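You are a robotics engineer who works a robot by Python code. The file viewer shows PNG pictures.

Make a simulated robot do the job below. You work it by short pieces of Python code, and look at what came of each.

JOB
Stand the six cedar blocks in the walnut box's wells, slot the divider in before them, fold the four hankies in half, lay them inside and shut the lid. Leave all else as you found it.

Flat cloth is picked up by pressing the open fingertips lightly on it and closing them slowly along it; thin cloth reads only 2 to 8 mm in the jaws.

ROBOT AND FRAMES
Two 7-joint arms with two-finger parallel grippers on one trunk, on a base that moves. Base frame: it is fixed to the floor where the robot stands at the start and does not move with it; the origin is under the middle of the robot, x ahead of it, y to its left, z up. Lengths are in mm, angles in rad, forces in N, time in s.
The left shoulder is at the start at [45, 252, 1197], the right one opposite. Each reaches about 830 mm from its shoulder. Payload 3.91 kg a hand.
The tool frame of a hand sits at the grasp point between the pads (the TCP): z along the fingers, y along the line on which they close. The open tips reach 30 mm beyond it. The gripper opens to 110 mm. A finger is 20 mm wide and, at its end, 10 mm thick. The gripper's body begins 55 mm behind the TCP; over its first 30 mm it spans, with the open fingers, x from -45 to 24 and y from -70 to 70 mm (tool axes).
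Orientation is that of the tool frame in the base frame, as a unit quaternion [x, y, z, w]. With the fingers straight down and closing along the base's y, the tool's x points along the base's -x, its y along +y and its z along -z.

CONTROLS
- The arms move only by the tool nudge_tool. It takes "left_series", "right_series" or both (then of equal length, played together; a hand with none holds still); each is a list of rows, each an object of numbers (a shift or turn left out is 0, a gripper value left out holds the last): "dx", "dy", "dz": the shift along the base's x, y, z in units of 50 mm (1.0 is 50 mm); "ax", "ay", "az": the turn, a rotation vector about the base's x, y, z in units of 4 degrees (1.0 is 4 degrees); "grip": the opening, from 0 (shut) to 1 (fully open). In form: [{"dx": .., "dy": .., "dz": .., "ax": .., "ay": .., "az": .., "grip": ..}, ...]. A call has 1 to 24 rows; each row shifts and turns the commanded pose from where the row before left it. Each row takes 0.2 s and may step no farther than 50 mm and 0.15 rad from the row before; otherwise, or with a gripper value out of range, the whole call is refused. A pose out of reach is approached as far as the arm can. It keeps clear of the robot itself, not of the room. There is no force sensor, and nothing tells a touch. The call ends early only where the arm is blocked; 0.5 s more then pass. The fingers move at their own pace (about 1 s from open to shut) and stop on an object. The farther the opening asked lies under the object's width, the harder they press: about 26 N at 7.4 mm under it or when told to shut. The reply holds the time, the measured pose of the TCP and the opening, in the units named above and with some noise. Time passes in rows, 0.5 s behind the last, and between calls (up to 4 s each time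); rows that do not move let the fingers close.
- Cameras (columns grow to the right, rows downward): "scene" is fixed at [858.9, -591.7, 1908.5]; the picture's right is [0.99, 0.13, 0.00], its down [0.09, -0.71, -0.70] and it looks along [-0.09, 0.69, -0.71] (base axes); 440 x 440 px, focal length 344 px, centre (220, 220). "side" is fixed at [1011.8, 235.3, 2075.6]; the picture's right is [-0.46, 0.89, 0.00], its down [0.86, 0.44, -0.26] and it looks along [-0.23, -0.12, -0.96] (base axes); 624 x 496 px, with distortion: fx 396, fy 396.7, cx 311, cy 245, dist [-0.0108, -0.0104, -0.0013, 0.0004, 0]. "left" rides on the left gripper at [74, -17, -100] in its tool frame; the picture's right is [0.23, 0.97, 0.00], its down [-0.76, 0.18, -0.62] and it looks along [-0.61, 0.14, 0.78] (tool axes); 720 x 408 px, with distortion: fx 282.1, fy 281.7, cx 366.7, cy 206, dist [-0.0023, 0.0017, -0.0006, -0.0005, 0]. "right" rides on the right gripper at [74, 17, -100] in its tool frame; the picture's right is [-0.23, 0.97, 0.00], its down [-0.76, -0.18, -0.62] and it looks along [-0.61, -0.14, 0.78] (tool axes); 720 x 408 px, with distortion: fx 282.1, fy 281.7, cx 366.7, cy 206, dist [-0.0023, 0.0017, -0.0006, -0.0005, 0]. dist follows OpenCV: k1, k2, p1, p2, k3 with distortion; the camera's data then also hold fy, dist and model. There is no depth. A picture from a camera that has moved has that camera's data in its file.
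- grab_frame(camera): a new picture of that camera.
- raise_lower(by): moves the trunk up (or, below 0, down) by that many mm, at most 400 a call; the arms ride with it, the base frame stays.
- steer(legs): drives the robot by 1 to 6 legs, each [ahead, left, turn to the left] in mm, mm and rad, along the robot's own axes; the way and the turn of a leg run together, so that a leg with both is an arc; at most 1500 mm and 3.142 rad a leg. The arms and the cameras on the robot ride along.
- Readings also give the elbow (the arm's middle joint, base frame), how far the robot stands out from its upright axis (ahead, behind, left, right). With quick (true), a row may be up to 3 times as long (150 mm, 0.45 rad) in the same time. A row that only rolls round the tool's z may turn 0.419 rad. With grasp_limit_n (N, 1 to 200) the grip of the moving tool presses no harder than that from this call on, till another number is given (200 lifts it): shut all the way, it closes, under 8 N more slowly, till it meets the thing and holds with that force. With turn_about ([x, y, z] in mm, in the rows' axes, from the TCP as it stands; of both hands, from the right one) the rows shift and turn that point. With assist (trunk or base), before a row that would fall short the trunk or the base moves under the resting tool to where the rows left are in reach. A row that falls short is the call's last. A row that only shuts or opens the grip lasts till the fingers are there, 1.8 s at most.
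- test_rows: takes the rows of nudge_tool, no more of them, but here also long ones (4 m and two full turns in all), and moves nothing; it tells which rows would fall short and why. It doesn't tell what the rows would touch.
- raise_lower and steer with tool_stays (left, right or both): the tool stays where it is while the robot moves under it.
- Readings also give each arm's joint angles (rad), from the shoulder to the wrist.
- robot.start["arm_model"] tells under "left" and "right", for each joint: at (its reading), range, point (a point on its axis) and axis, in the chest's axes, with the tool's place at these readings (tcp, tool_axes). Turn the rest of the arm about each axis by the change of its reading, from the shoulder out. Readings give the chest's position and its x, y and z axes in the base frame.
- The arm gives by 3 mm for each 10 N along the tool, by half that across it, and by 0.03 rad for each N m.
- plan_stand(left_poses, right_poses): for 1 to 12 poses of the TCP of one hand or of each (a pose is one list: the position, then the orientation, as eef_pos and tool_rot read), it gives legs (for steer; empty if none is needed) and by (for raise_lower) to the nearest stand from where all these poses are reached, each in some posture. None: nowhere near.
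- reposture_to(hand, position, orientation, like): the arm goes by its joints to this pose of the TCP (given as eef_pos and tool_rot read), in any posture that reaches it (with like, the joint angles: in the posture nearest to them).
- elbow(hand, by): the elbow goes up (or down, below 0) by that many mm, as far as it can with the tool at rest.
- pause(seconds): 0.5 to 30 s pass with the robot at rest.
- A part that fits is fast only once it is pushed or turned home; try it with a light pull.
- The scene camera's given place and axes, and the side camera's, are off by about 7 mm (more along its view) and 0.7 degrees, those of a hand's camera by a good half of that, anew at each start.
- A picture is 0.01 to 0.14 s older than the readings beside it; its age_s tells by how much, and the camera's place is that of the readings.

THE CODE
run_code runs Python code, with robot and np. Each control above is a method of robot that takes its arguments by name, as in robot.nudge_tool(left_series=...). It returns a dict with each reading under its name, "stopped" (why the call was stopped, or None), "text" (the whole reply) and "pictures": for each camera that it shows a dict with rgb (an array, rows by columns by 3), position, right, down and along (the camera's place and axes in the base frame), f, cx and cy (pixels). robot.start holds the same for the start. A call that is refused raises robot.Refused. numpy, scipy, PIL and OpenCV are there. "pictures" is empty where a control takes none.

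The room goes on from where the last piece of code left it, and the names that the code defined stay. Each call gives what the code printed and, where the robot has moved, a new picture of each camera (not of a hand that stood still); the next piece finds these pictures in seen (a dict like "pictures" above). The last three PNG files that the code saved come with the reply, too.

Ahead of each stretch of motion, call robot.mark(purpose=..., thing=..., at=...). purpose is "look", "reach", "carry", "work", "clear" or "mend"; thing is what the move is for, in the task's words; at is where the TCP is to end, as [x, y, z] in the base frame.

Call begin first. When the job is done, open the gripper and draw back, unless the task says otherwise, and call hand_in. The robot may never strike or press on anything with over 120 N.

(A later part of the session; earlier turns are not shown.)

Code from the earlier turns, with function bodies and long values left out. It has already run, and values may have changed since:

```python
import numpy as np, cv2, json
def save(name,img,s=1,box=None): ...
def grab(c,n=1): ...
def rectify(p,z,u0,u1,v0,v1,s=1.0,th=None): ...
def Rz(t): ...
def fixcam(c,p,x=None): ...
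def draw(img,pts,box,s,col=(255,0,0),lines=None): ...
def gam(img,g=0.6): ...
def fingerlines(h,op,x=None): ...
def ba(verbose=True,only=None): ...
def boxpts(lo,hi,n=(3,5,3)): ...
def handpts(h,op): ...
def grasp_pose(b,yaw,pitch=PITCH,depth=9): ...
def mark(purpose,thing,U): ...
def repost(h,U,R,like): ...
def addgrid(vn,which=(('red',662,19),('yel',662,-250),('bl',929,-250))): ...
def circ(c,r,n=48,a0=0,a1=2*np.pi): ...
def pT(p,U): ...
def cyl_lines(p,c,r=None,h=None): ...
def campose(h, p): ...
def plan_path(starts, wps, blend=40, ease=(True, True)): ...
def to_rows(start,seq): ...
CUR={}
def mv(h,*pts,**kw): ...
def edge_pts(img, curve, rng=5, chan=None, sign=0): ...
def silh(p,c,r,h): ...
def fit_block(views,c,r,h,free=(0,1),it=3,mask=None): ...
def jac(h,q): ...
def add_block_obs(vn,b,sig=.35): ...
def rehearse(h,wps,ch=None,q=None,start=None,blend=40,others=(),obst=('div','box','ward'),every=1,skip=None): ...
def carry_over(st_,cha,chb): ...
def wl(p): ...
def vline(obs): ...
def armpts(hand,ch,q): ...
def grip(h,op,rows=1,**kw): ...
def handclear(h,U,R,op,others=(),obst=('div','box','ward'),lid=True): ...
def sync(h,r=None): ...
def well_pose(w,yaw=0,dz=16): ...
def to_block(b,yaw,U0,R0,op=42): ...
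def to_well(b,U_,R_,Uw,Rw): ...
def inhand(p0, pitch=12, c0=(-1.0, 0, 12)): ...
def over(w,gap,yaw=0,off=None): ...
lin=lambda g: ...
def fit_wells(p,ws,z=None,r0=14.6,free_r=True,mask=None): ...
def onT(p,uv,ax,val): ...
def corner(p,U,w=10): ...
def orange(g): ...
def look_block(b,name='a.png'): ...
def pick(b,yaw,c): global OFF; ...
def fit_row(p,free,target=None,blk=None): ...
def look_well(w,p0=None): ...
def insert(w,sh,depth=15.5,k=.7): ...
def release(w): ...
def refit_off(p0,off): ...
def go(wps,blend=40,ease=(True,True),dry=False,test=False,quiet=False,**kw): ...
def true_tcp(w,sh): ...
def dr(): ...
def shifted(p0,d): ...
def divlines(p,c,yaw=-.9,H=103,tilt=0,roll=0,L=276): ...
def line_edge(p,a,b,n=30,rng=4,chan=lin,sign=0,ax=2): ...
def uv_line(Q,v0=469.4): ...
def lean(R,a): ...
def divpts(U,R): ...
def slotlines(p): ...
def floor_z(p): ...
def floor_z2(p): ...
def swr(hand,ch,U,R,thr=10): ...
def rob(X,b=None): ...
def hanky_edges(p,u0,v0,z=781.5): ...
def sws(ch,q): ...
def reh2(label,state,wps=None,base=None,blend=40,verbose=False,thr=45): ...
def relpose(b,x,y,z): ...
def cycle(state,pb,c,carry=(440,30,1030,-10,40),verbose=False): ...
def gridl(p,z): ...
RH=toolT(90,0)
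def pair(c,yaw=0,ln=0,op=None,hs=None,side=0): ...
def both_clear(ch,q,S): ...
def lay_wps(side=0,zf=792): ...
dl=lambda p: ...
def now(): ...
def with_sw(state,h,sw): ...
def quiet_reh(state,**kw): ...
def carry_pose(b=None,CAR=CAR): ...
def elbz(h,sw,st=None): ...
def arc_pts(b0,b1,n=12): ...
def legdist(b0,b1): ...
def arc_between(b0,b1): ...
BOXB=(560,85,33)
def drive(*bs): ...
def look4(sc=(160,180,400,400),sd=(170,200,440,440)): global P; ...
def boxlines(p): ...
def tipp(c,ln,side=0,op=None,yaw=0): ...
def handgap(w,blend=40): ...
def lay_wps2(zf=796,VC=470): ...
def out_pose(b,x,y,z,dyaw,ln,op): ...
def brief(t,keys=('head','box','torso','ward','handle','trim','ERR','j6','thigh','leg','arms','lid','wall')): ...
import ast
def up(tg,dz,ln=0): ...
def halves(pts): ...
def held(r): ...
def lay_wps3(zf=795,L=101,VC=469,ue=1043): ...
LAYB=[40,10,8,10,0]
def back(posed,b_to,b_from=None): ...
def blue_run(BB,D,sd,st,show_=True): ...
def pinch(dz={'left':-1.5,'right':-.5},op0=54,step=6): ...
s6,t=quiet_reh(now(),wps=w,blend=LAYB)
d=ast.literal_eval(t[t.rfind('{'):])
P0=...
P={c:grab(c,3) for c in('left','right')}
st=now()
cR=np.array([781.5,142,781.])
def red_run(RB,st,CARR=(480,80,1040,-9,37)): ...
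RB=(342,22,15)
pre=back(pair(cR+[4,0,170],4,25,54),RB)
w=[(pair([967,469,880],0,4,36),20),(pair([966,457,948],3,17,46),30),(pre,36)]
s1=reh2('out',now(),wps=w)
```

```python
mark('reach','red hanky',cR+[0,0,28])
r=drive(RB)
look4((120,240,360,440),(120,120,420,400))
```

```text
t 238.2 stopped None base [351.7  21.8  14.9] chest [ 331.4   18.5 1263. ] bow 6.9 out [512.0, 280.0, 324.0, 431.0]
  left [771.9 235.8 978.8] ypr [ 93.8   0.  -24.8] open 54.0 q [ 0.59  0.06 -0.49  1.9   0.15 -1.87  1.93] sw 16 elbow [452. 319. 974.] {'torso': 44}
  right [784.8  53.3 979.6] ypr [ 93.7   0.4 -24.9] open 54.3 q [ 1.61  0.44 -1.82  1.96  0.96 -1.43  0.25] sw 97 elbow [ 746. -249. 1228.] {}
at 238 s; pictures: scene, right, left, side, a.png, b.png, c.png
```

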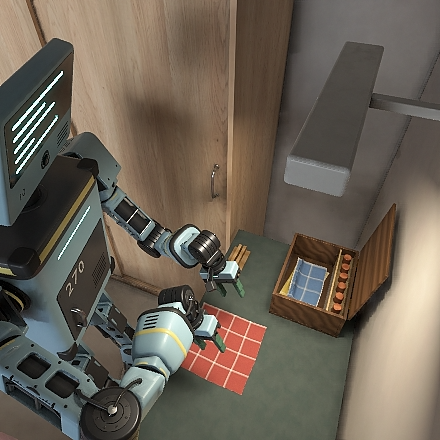

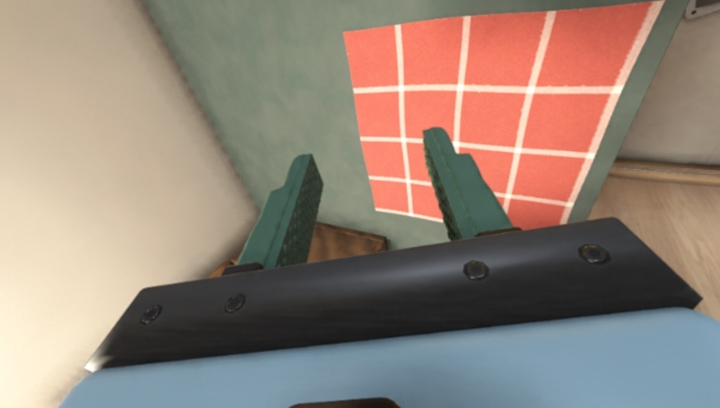

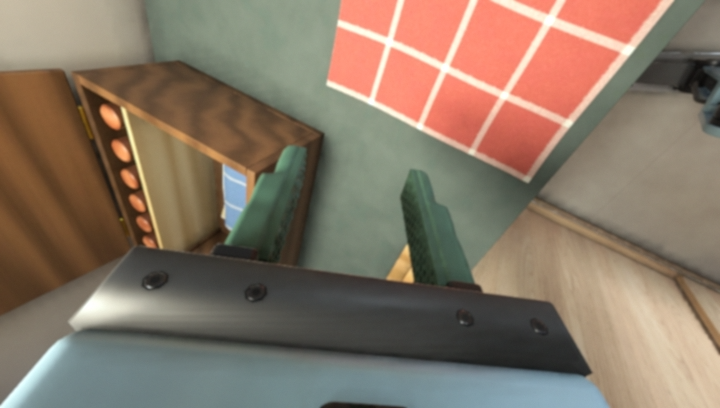

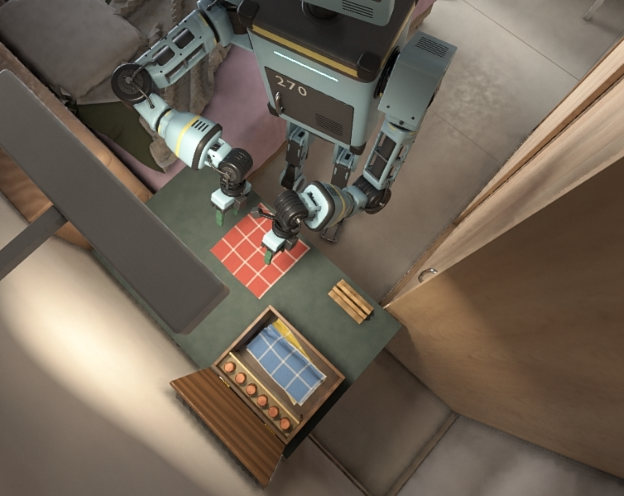

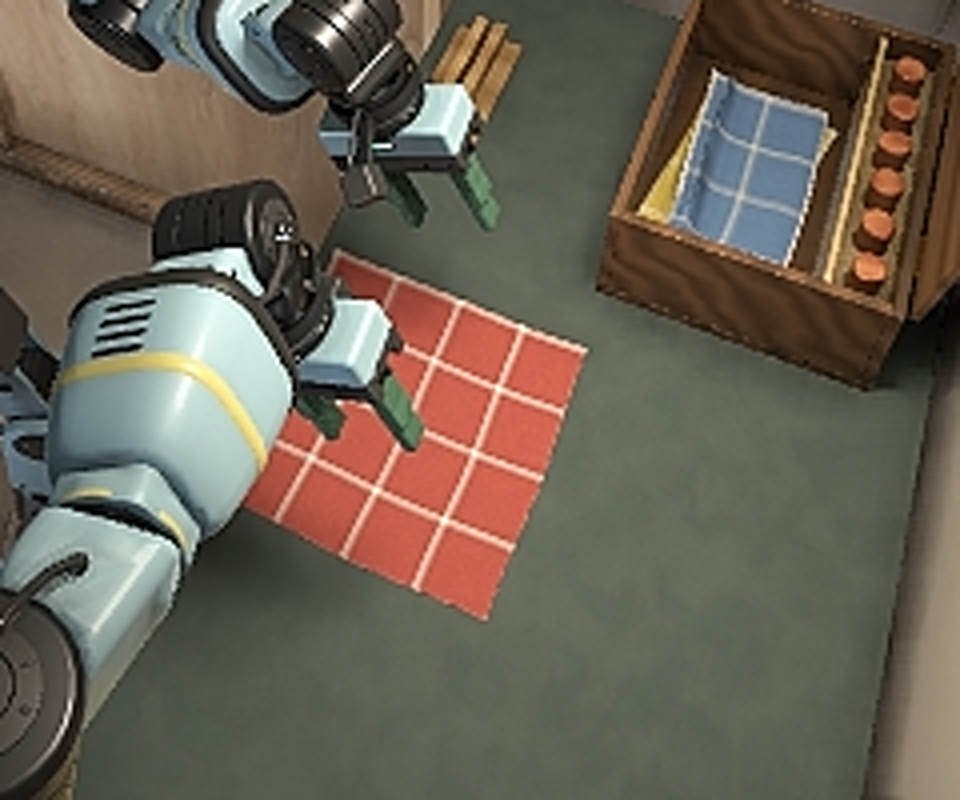

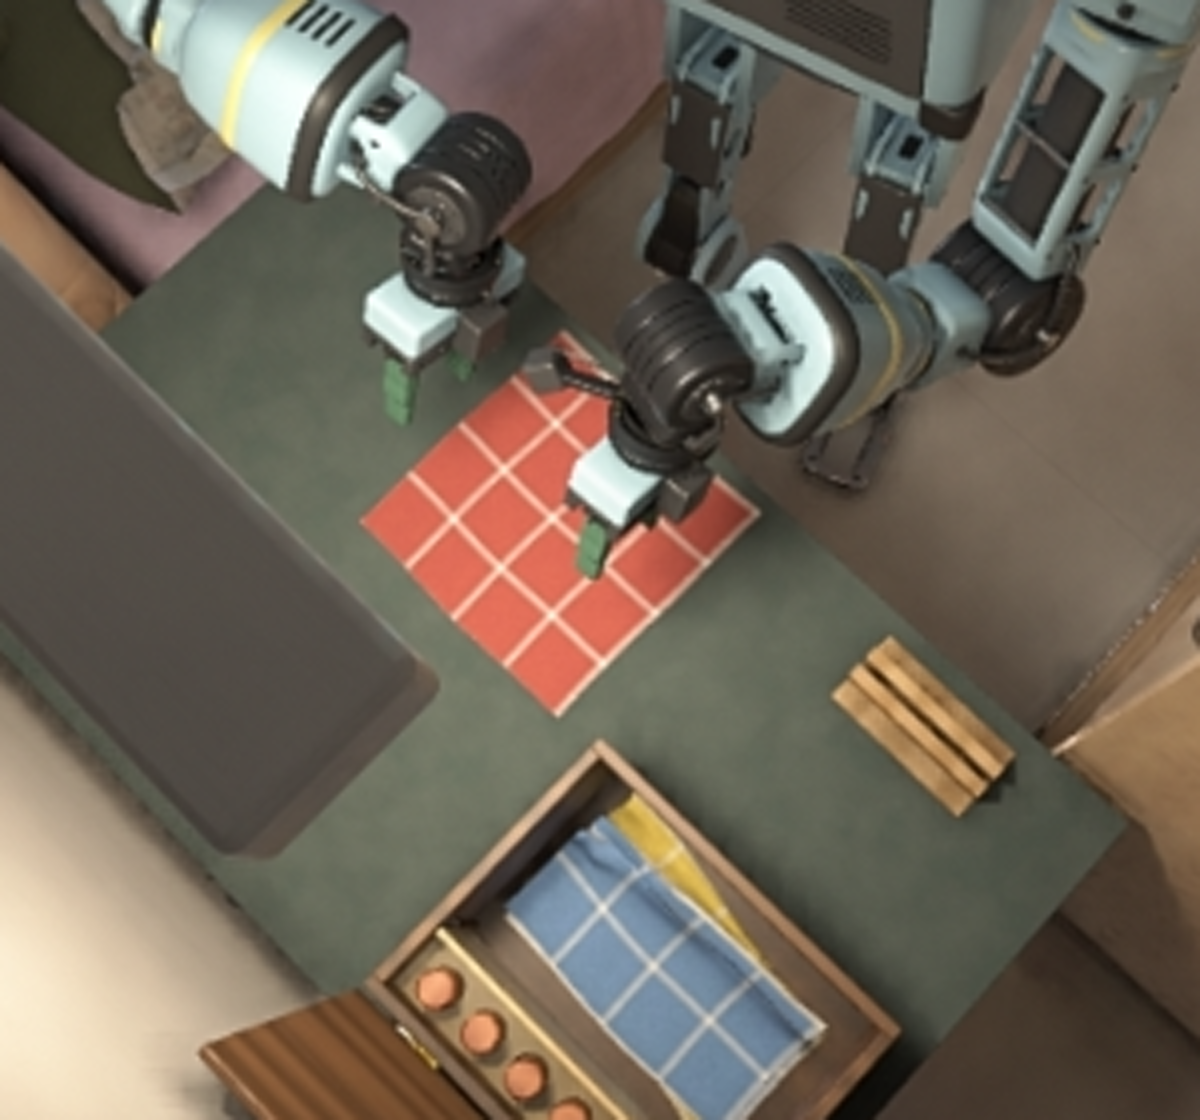

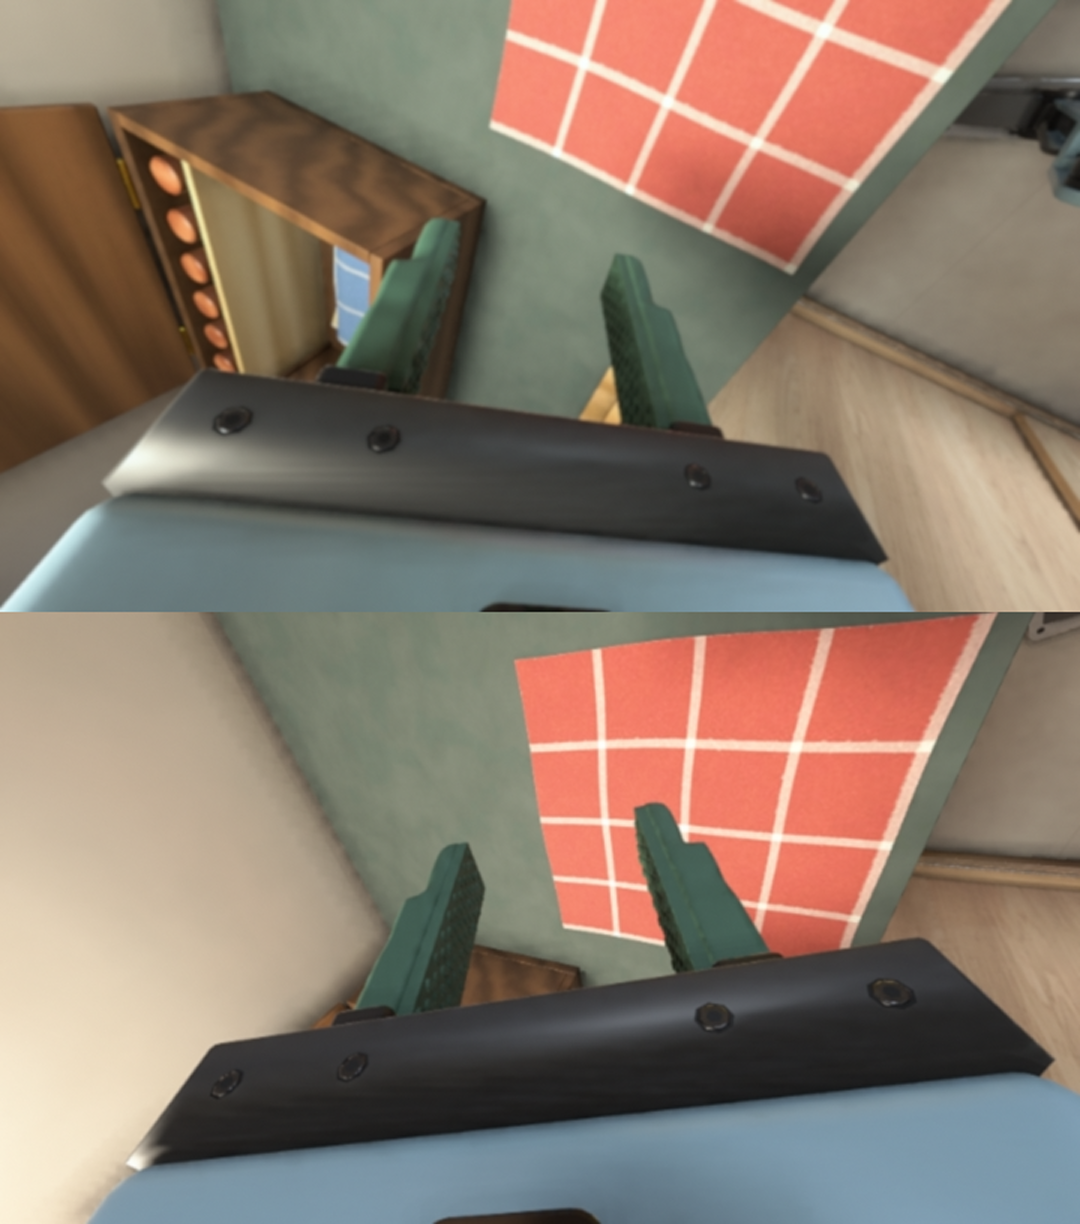

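```python
pl=fixcam('left',P['left']);pr=fixcam('right',P['right'])
for z in(779,781.5,784):
    L_=[onT(pl,uv,2,z) for uv in((326.3,84.7),(528.7,183))];R_=[onT(pr,uv,2,z) for uv in((342.7,32),(665,0.3))]
    print(z,'L',[x.round(1)[:2] for x in L_],np.linalg.norm(L_[0]-L_[1]).round(1),((L_[0]+L_[1])/2).round(1),'R',[x.round(1)[:2] for x in R_],np.linalg.norm(R_[0]-R_[1]).round(1),((R_[0]+R_[1])/2).round(1))
print(onT(pr,(466,16),2,781.5),onT(pl,(419,128),2,781.5))
```

```text
779 L [array([904.3, 263.6]), array([660.1, 266.8])] 244.1 [782.2 265.2 779. ] R [array([899.2,  24.8]), array([656.4,  27.8])] 242.8 [777.8  26.3 779. ]
781.5 L [array([902.9, 262.7]), array([660.9, 265.9])] 242.1 [781.9 264.3 781.5] R [array([897.8,  24.4]), array([657.1,  27.4])] 240.7 [777.4  25.9 781.5]
784 L [array([901.6, 261.7]), array([661.6, 264.9])] 240.1 [781.6 263.3 784. ] R [array([896.3,  24. ]), array([657.8,  26.9])] 238.6 [777.1  25.5 784. ]
[780.51  23.01 781.5 ] [785.72 262.54 781.5 ]
at 238 s; pictures: none, as the robot has not moved
```

```python
tg={'left':(np.array([781.8,235,807.2]),RH,50),'right':(np.array([777.8,51.5,806.5]),RH,50)}
w=[(up(tg,60,6),30),(up(tg,14),18),(tg,6)]
s3,t=quiet_reh(now(),wps=w,blend=[30,5,0]);print(t)
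tt=robot.test_rows(**{h+'_series':to_rows(CUR[h],v) for h,v in go(w,blend=[30,5,0],dry=True).items()})['text'];print(tt)
if 'every row' in tt:
    r=go(w,blend=[30,5,0])
    look4((120,240,360,440),(120,120,420,400))
```

```text
n10 {'l': 15, 'r': 93} mid [780. 143. 807.] {'l.torso': 32, 'l.j6': 35}
every row is in reach
t 240.5 stopped None base [351.5  21.7  14.9] chest [ 326.9   18.  1262.9] bow 6.6 out [532.0, 280.0, 315.0, 404.0]
  left [778.4 234.5 810.3] ypr [90.1  0.1 -0.1] open 50.5 q [ 0.66 -0.02 -0.51  1.21  0.24 -1.7   1.8 ] sw 16 elbow [478. 293. 991.] {'torso': 32}
  right [777.7  53.8 811.6] ypr [90.  -0.3  0. ] open 50.4 q [ 1.3   0.32 -1.81  1.41  1.24 -1.17 -0.11] sw 93 elbow [ 720. -220. 1130.] {}
   err left [-0.9  -0.19  5.16] [ 0.14  0.24 -0.12] rows 10
   err right [-1.43  2.96  4.42] [-0.06 -0.01  0.02] rows 10
at 241 s; pictures: scene, right, left, side, a.png, b.png, c.png
```

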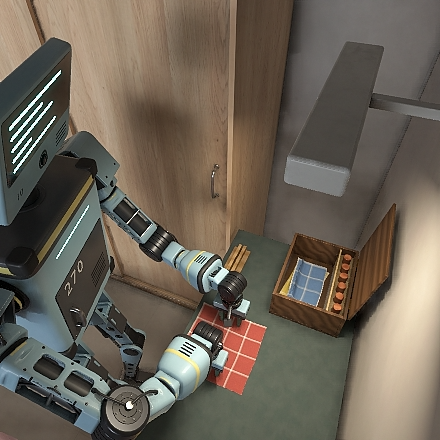

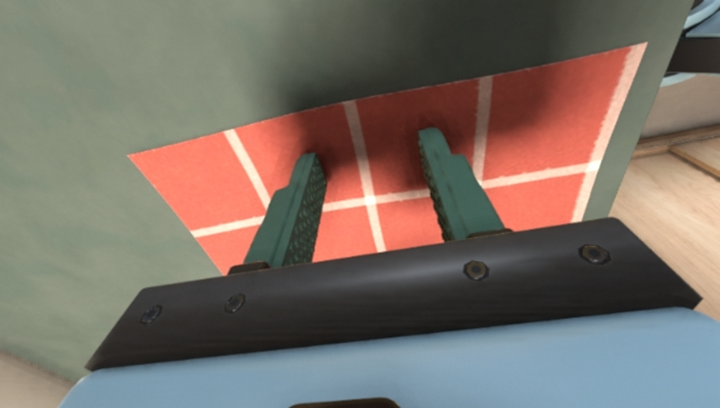

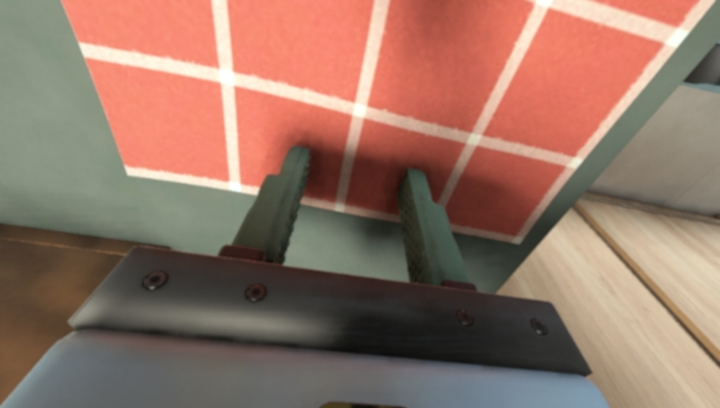

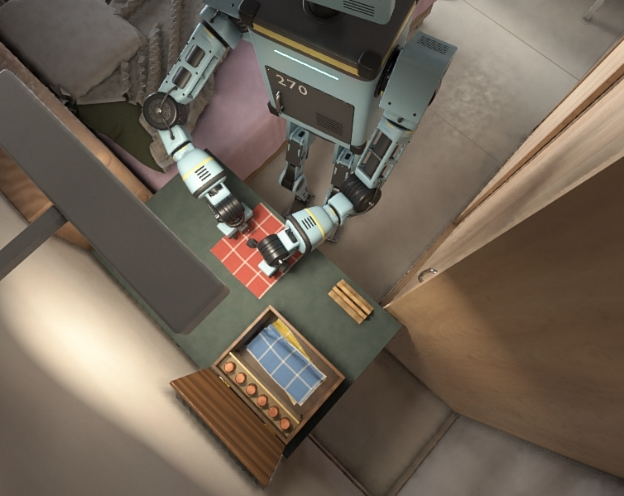

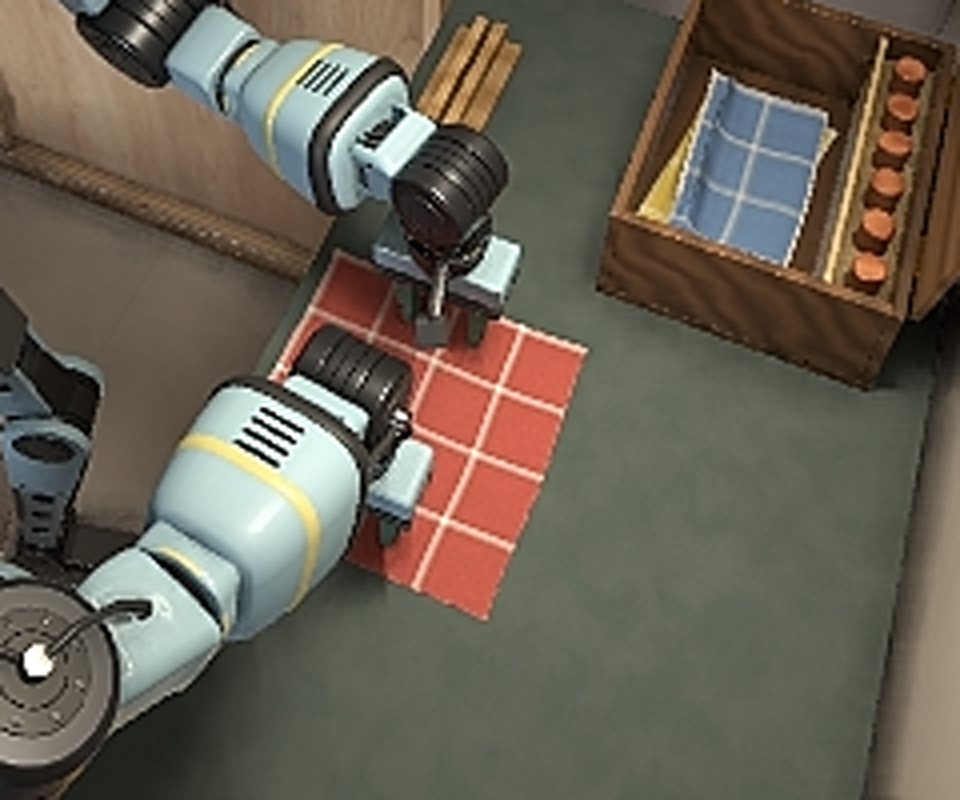

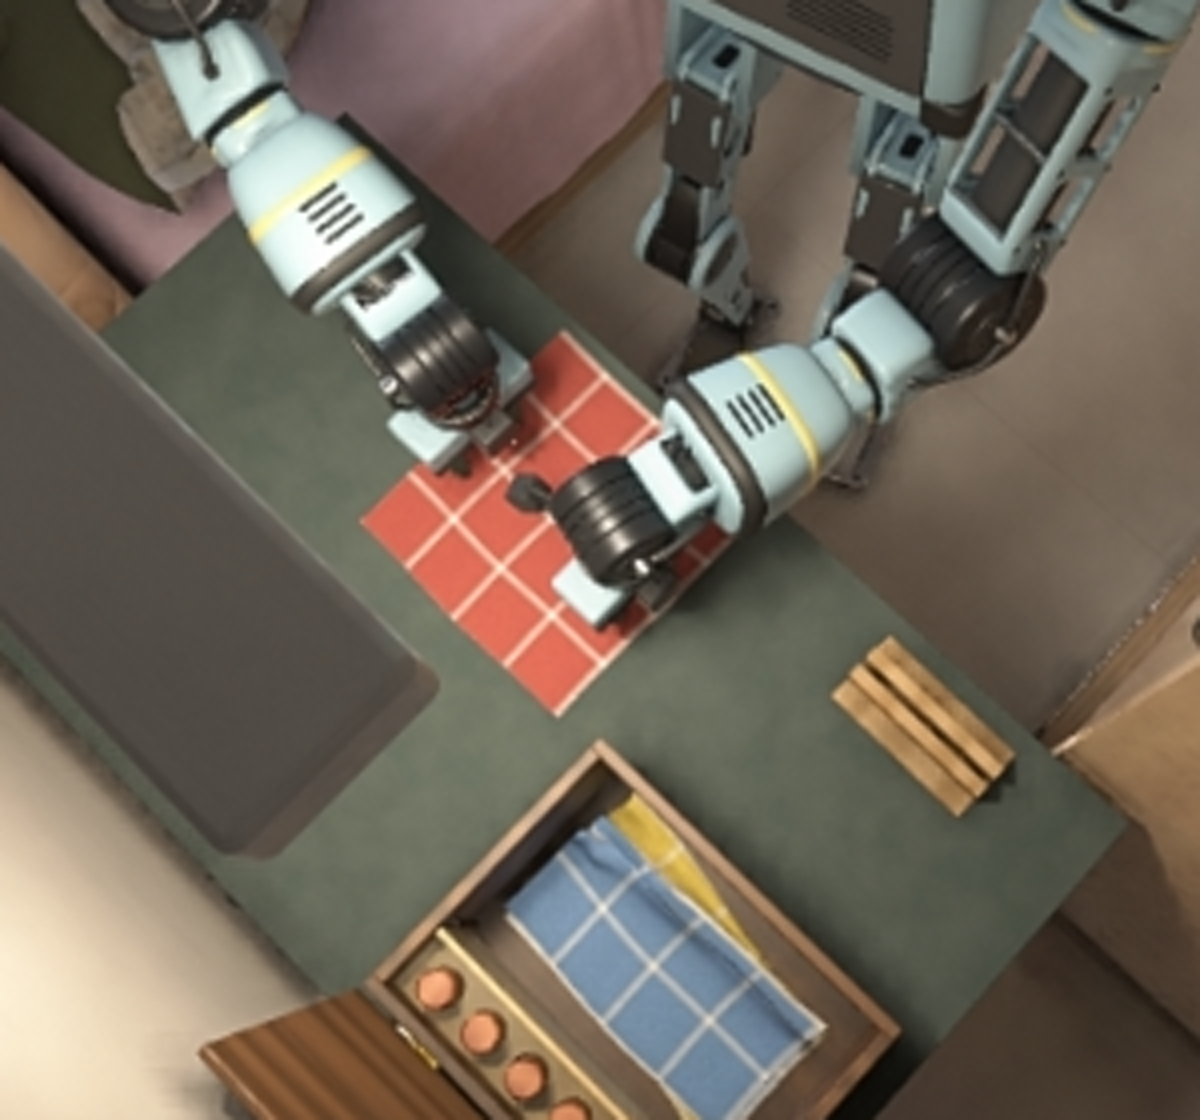

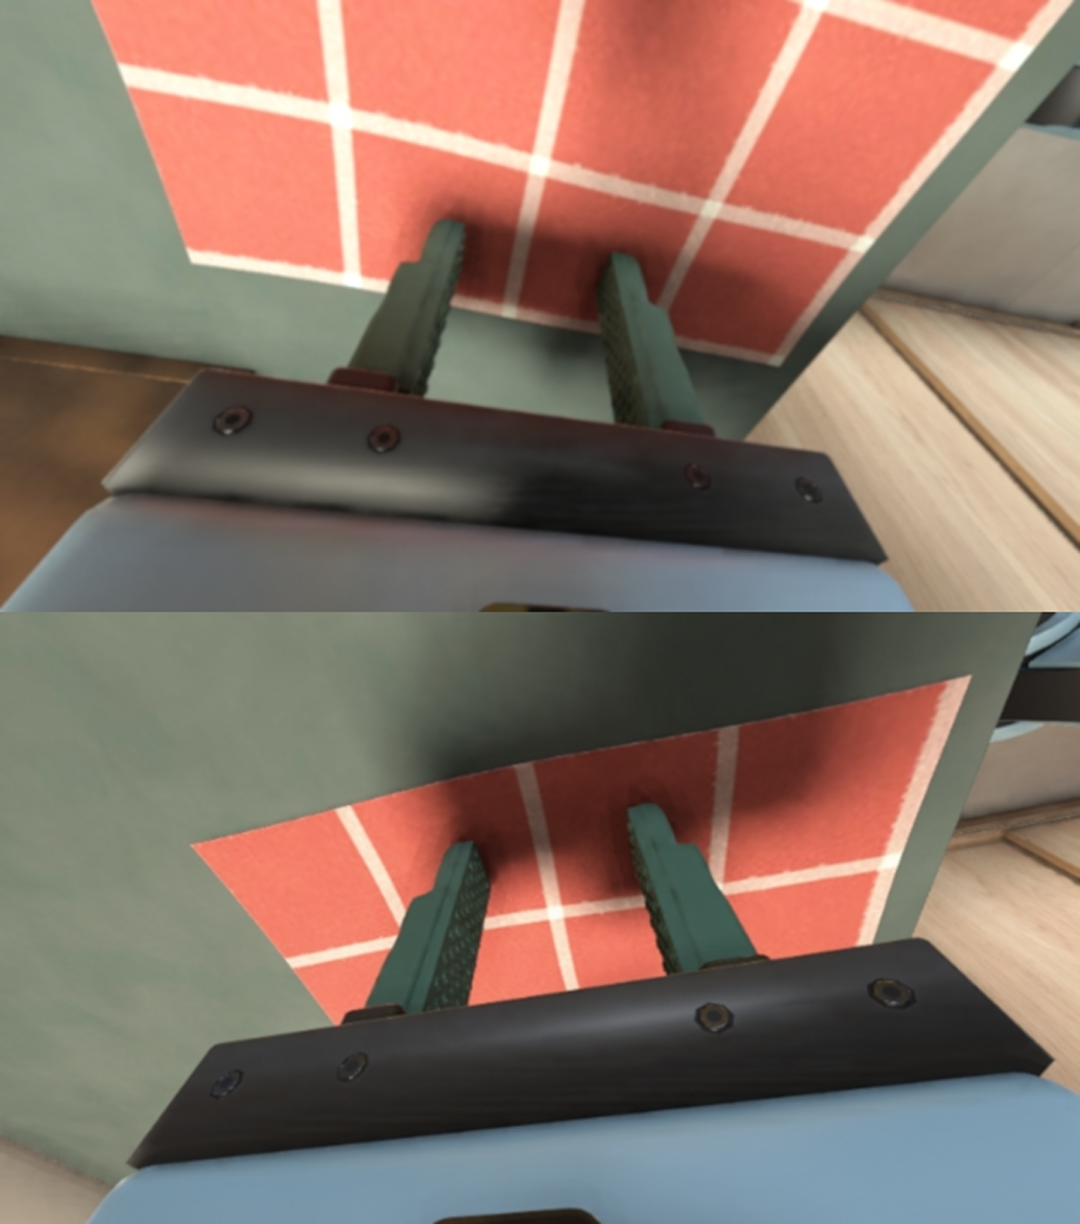

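```python
halves({'left':[(126.5,175.5),(520,244)],'right':[(126.5,155.5),(647.5,42)]})
mark('work','red hanky',cR+[0,0,28])
r=pinch({'left':-.6,'right':-1.},50,5)
look4((120,240,360,440),(120,120,420,400))
```

```text
left [array([902.9, 262.7]), array([661.2, 266.2])] hand [780.9 234.8 812.4] far 122.0 near 119.7
right [array([897.4,  25.4]), array([656.7,  28. ])] hand [776.4  54.5 810.9] far 121.0 near 119.6
t 249.5 stopped None base [351.5  21.7  14.9] chest [ 327.1   18.5 1262.6] bow 6.7 out [531.0, 280.0, 315.0, 405.0]
  left [777.3 235.  811.1] ypr [90.2  0.2 -0.1] open 5.1 q [ 0.66 -0.02 -0.51  1.21  0.24 -1.7   1.8 ] sw 16 elbow [475. 297. 990.] {'torso': 31}
  right [777.9  54.3 811.6] ypr [90.2  0.3 -0.2] open 5.3 q [ 1.3   0.33 -1.81  1.42  1.23 -1.17 -0.11] sw 93 elbow [ 720. -220. 1127.] {}
at 250 s; pictures: scene, right, left, side, a.png, b.png, c.png
```

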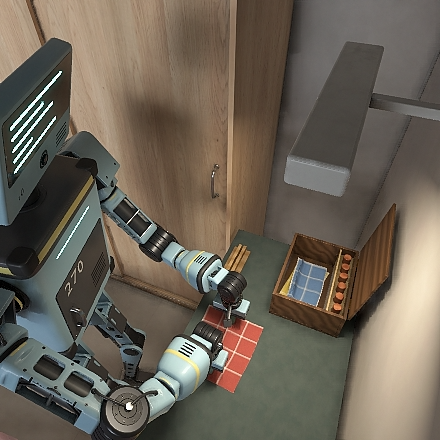

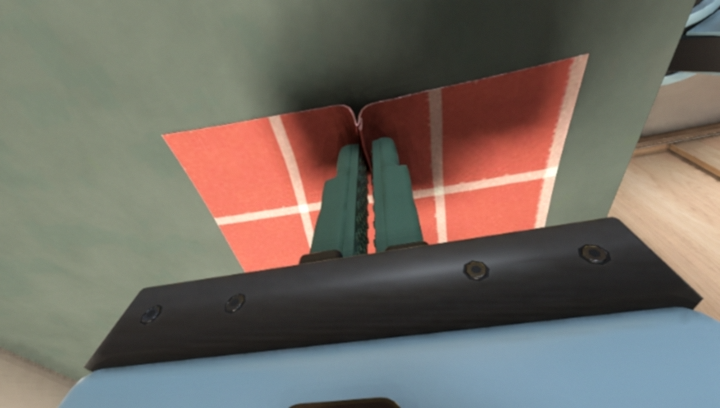

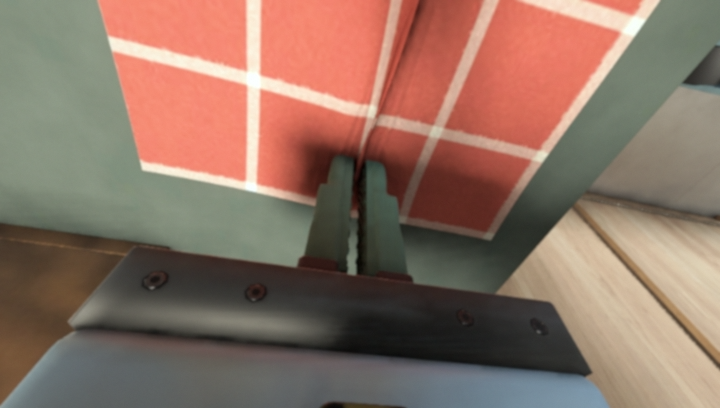

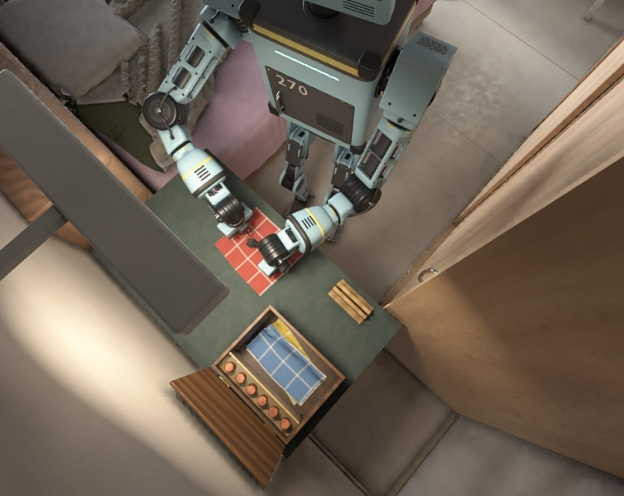

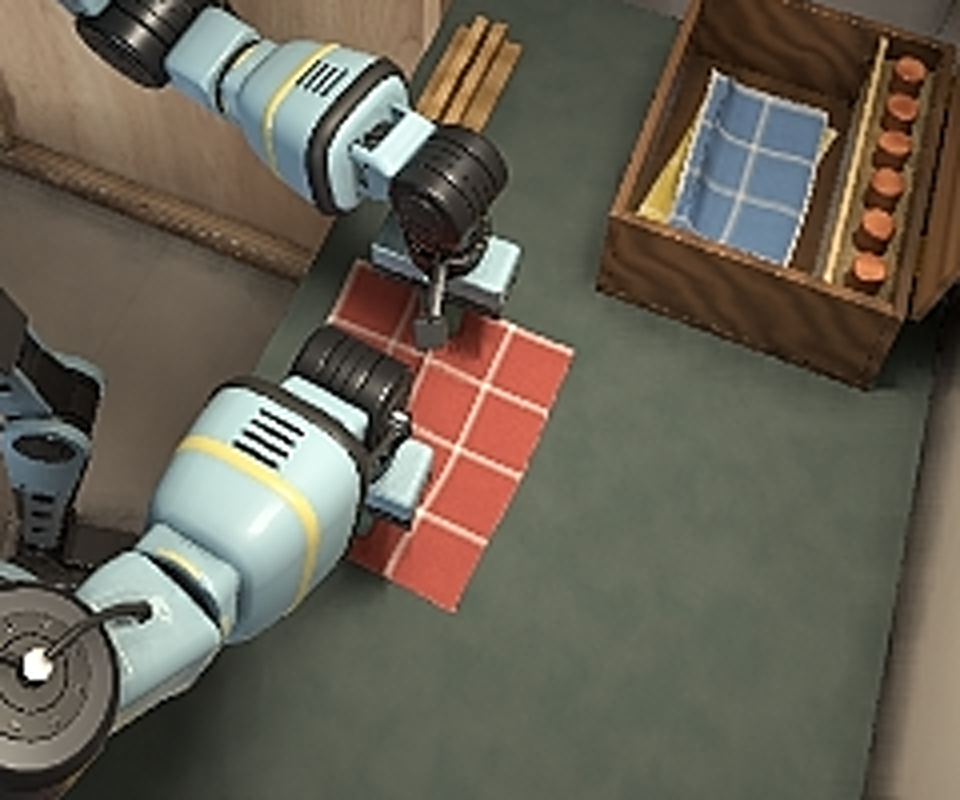

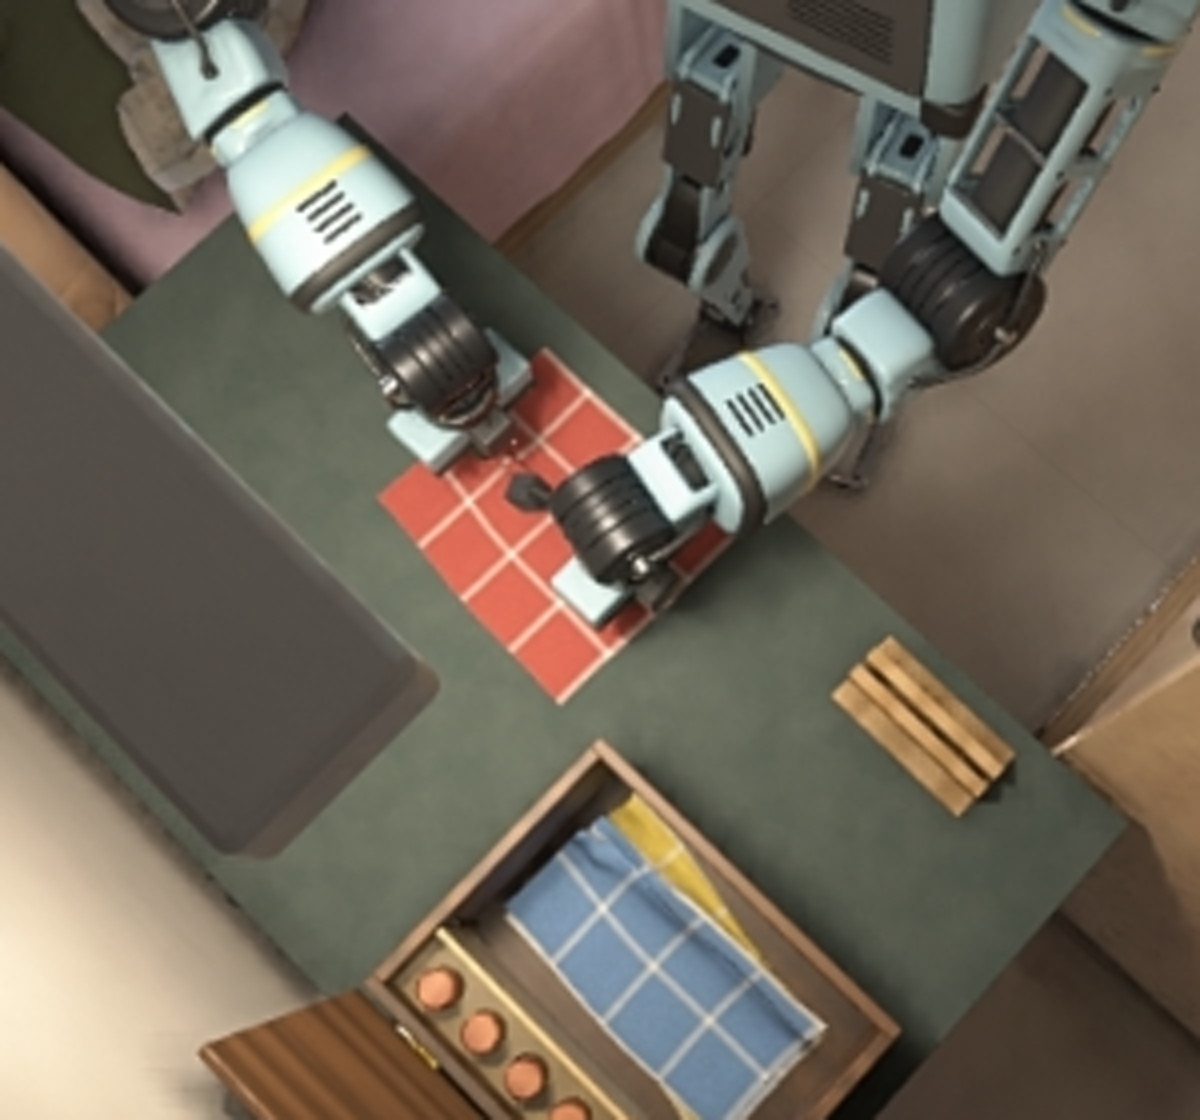

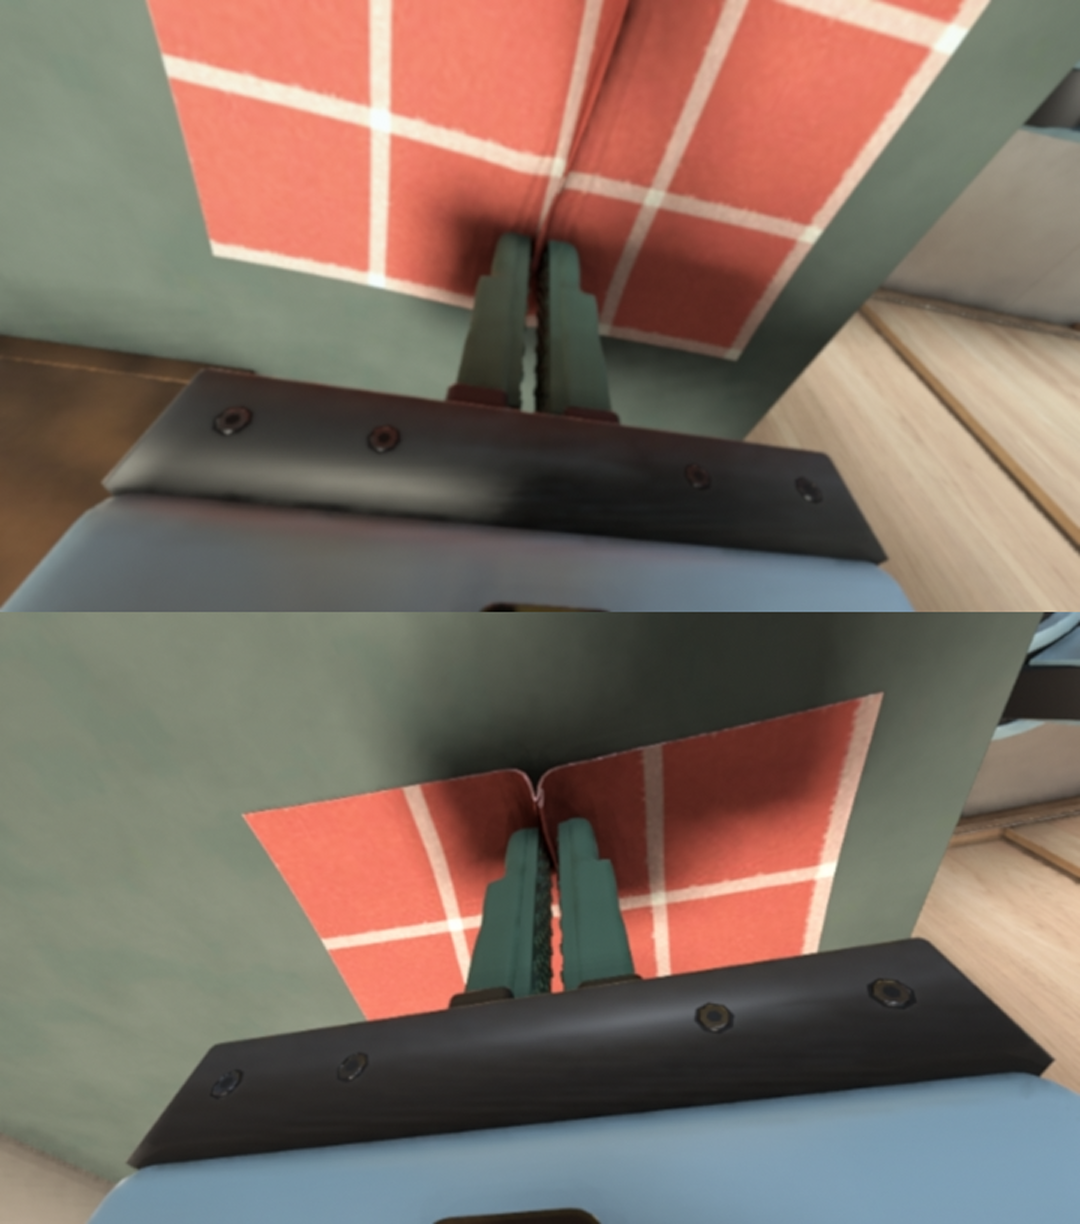

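```python
halves({'left':[(141.5,169.5),(491.5,240)],'right':[(161,135),(589,53.5)]})
pL=grab('left',8)
save('b.png',gam(pL['rgb'],.8),4,(260,0,470,260))
```

```text
left [array([893.6, 257.2]), array([681.6, 265.7])] hand [780.  234.4 811.9] far 113.6 near 98.3
right [array([873.4,  20.5]), array([679.4,  27.6])] hand [776.9  55.1 811.4] far 96.5 near 97.5
at 250 s; pictures: b.png
```

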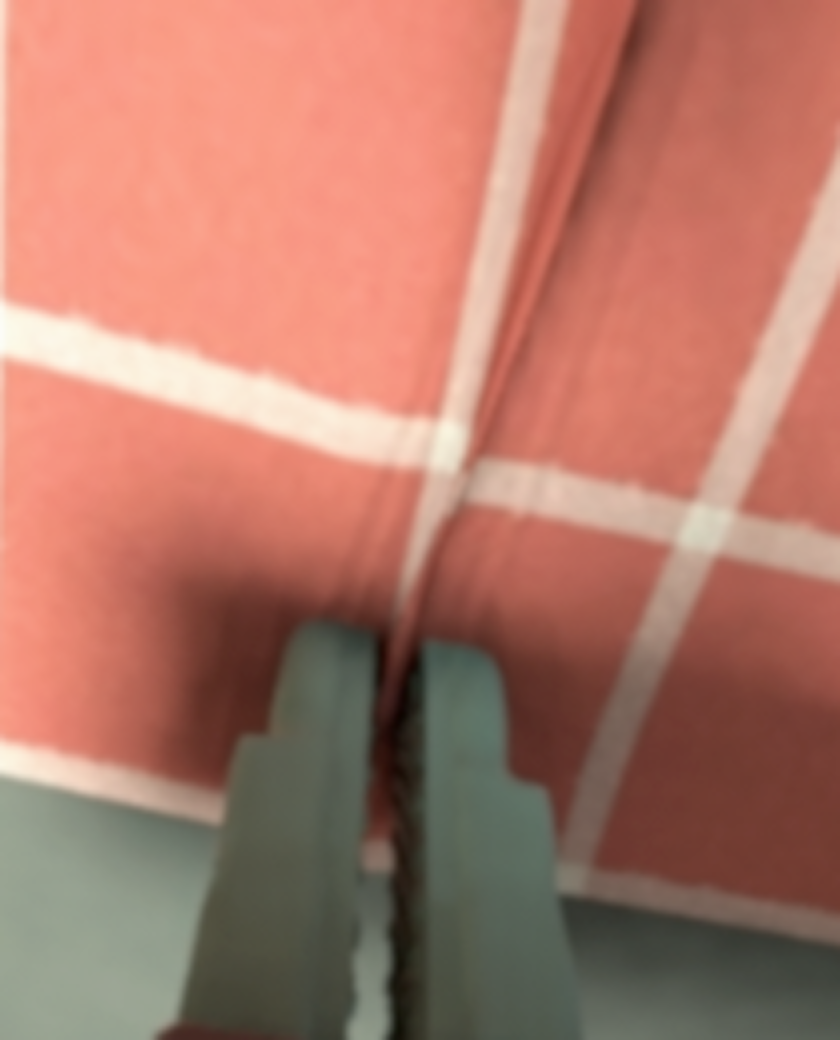

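```python
U,R,_=CUR['left']
mark('mend','red hanky',U+[7.6,0,0])
r=mv('left',(U+[0,0,7],R,0,7),(U+[7.6,0,9],R,30,7),blend=1,ease=(False,False))
P['left']=grab('left',4);P['right']=grab('right',2);sync('right')
save('b.png',P['left']['rgb'],2)
```

```text
t 251.1 stopped None base [351.5  21.7  14.9] chest [ 328.    18.9 1262.9] bow 6.8 out [540.0, 280.0, 314.0, 405.0]
  left [785.4 236.9 815. ] ypr [90.2  0.2 -0.1] open 29.8 q [ 0.69 -0.03 -0.5   1.18  0.24 -1.7   1.79] sw 15 elbow [484. 297. 991.] {'torso': 30}
   err left [ 1.29  3.21 -5.77] [ 0.02 -0.   -0.01] rows 3
at 251 s; pictures: scene, left, side, b.png
```

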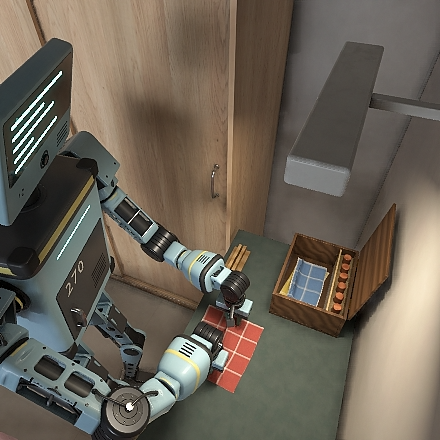

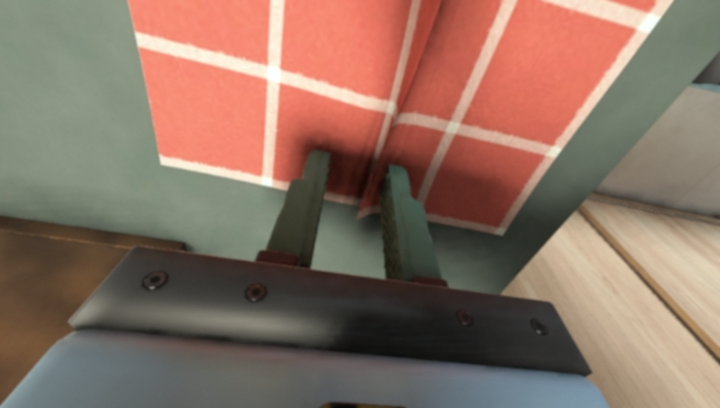

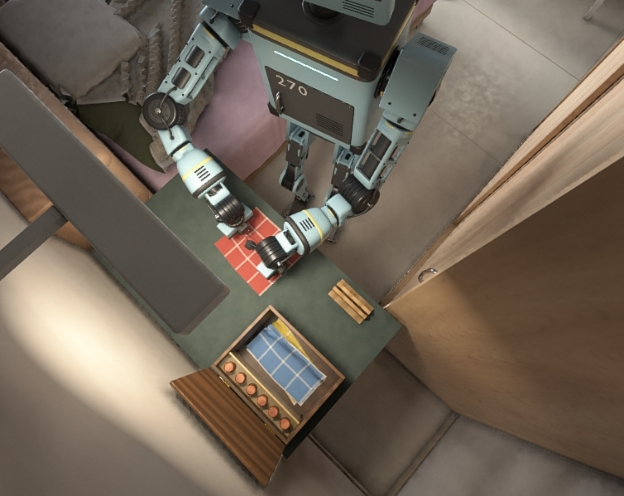

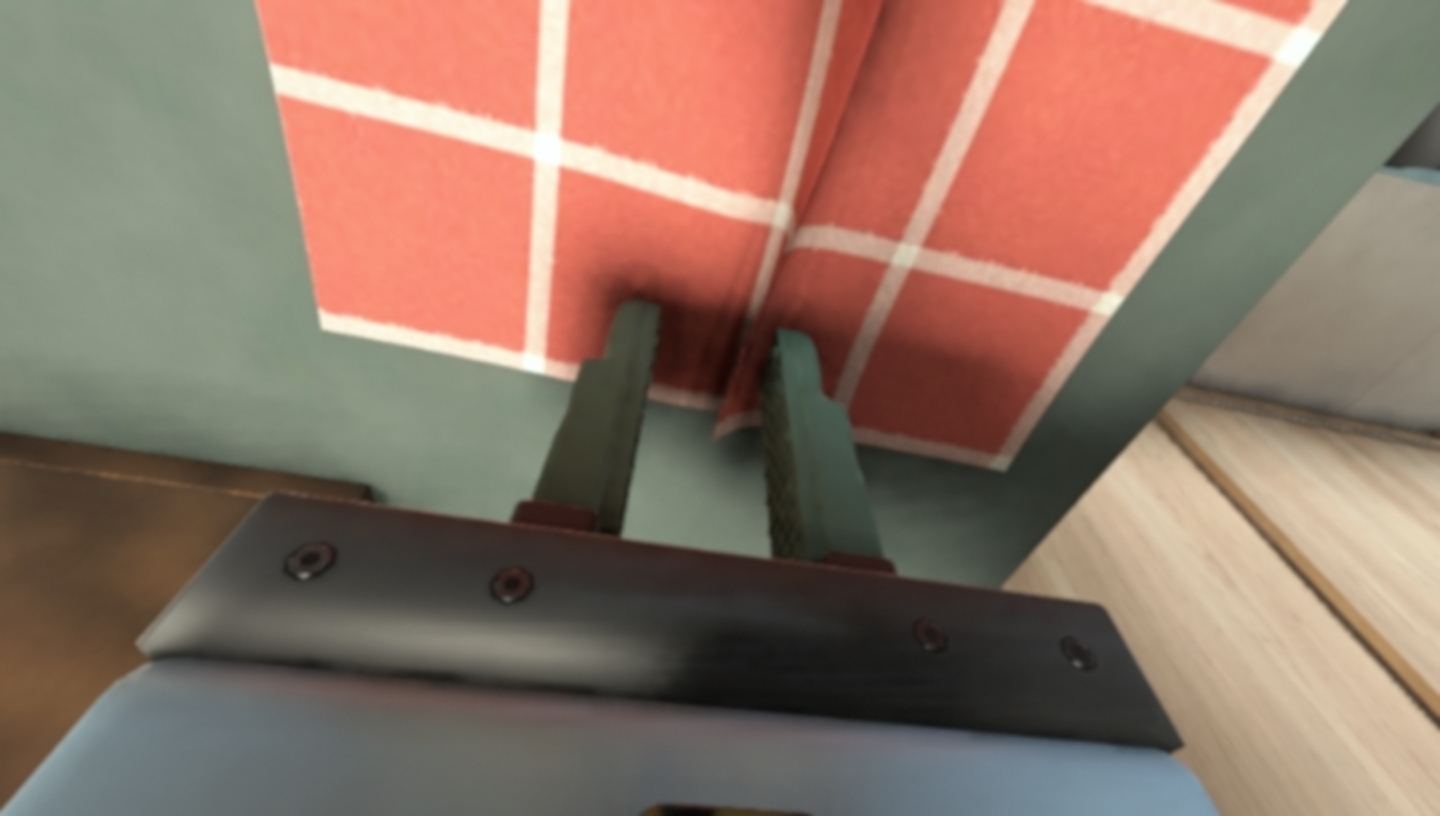

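```python
p=fixcam('left',P['left']);U,R,_=CUR['left'];zc_=U[2]-30-3.3
Q=[onT(p,uv,2,zc_) for uv in((160.5,164.5),(503,235.5))];m=(Q[0]+Q[1])/2;print(Q,m,U)
du=np.clip(m[0]-1-U[0],-4,4);print(du)
r=mv('left',(U+[du,-1.5,-2],R,30,5),(U+[du,-1.5,-9],R,30,5),blend=1,ease=(False,False))
r=pinch({'left':-.5},30,5);sync('right')
look4((120,240,360,440),(120,120,420,400))
```

```text
[array([894.05, 257.32, 781.86]), array([682.28, 266.1 , 781.86])] [788.17 261.71 781.86] [788.86 237.6  815.16]
-1.6954675204486875
t 251.7 stopped None base [351.5  21.8  14.9] chest [ 326.8   17.7 1263.9] bow 6.6 out [538.0, 280.0, 314.0, 405.0]
  left [785.3 235.6 810.5] ypr [90.   0.3 -0.2] open 29.9 q [ 0.68 -0.03 -0.5   1.17  0.23 -1.68  1.79] sw 15 elbow [485. 290. 995.] {'torso': 30}
   err left [ 0.52 -1.69  5.95] [ 0.05 -0.05 -0.06] rows 2
t 258.9 stopped None base [351.5  21.7  14.9] chest [ 326.9   17.6 1263.7] bow 6.7 out [537.0, 280.0, 314.0, 405.0]
  left [784.7 234.7 812.2] ypr [89.9  0.2 -0.1] open 5.3 q [ 0.68 -0.03 -0.5   1.18  0.23 -1.69  1.79] sw 15 elbow [481. 295. 995.] {'torso': 30}
at 259 s; pictures: scene, left, side, a.png, b.png, c.png
```

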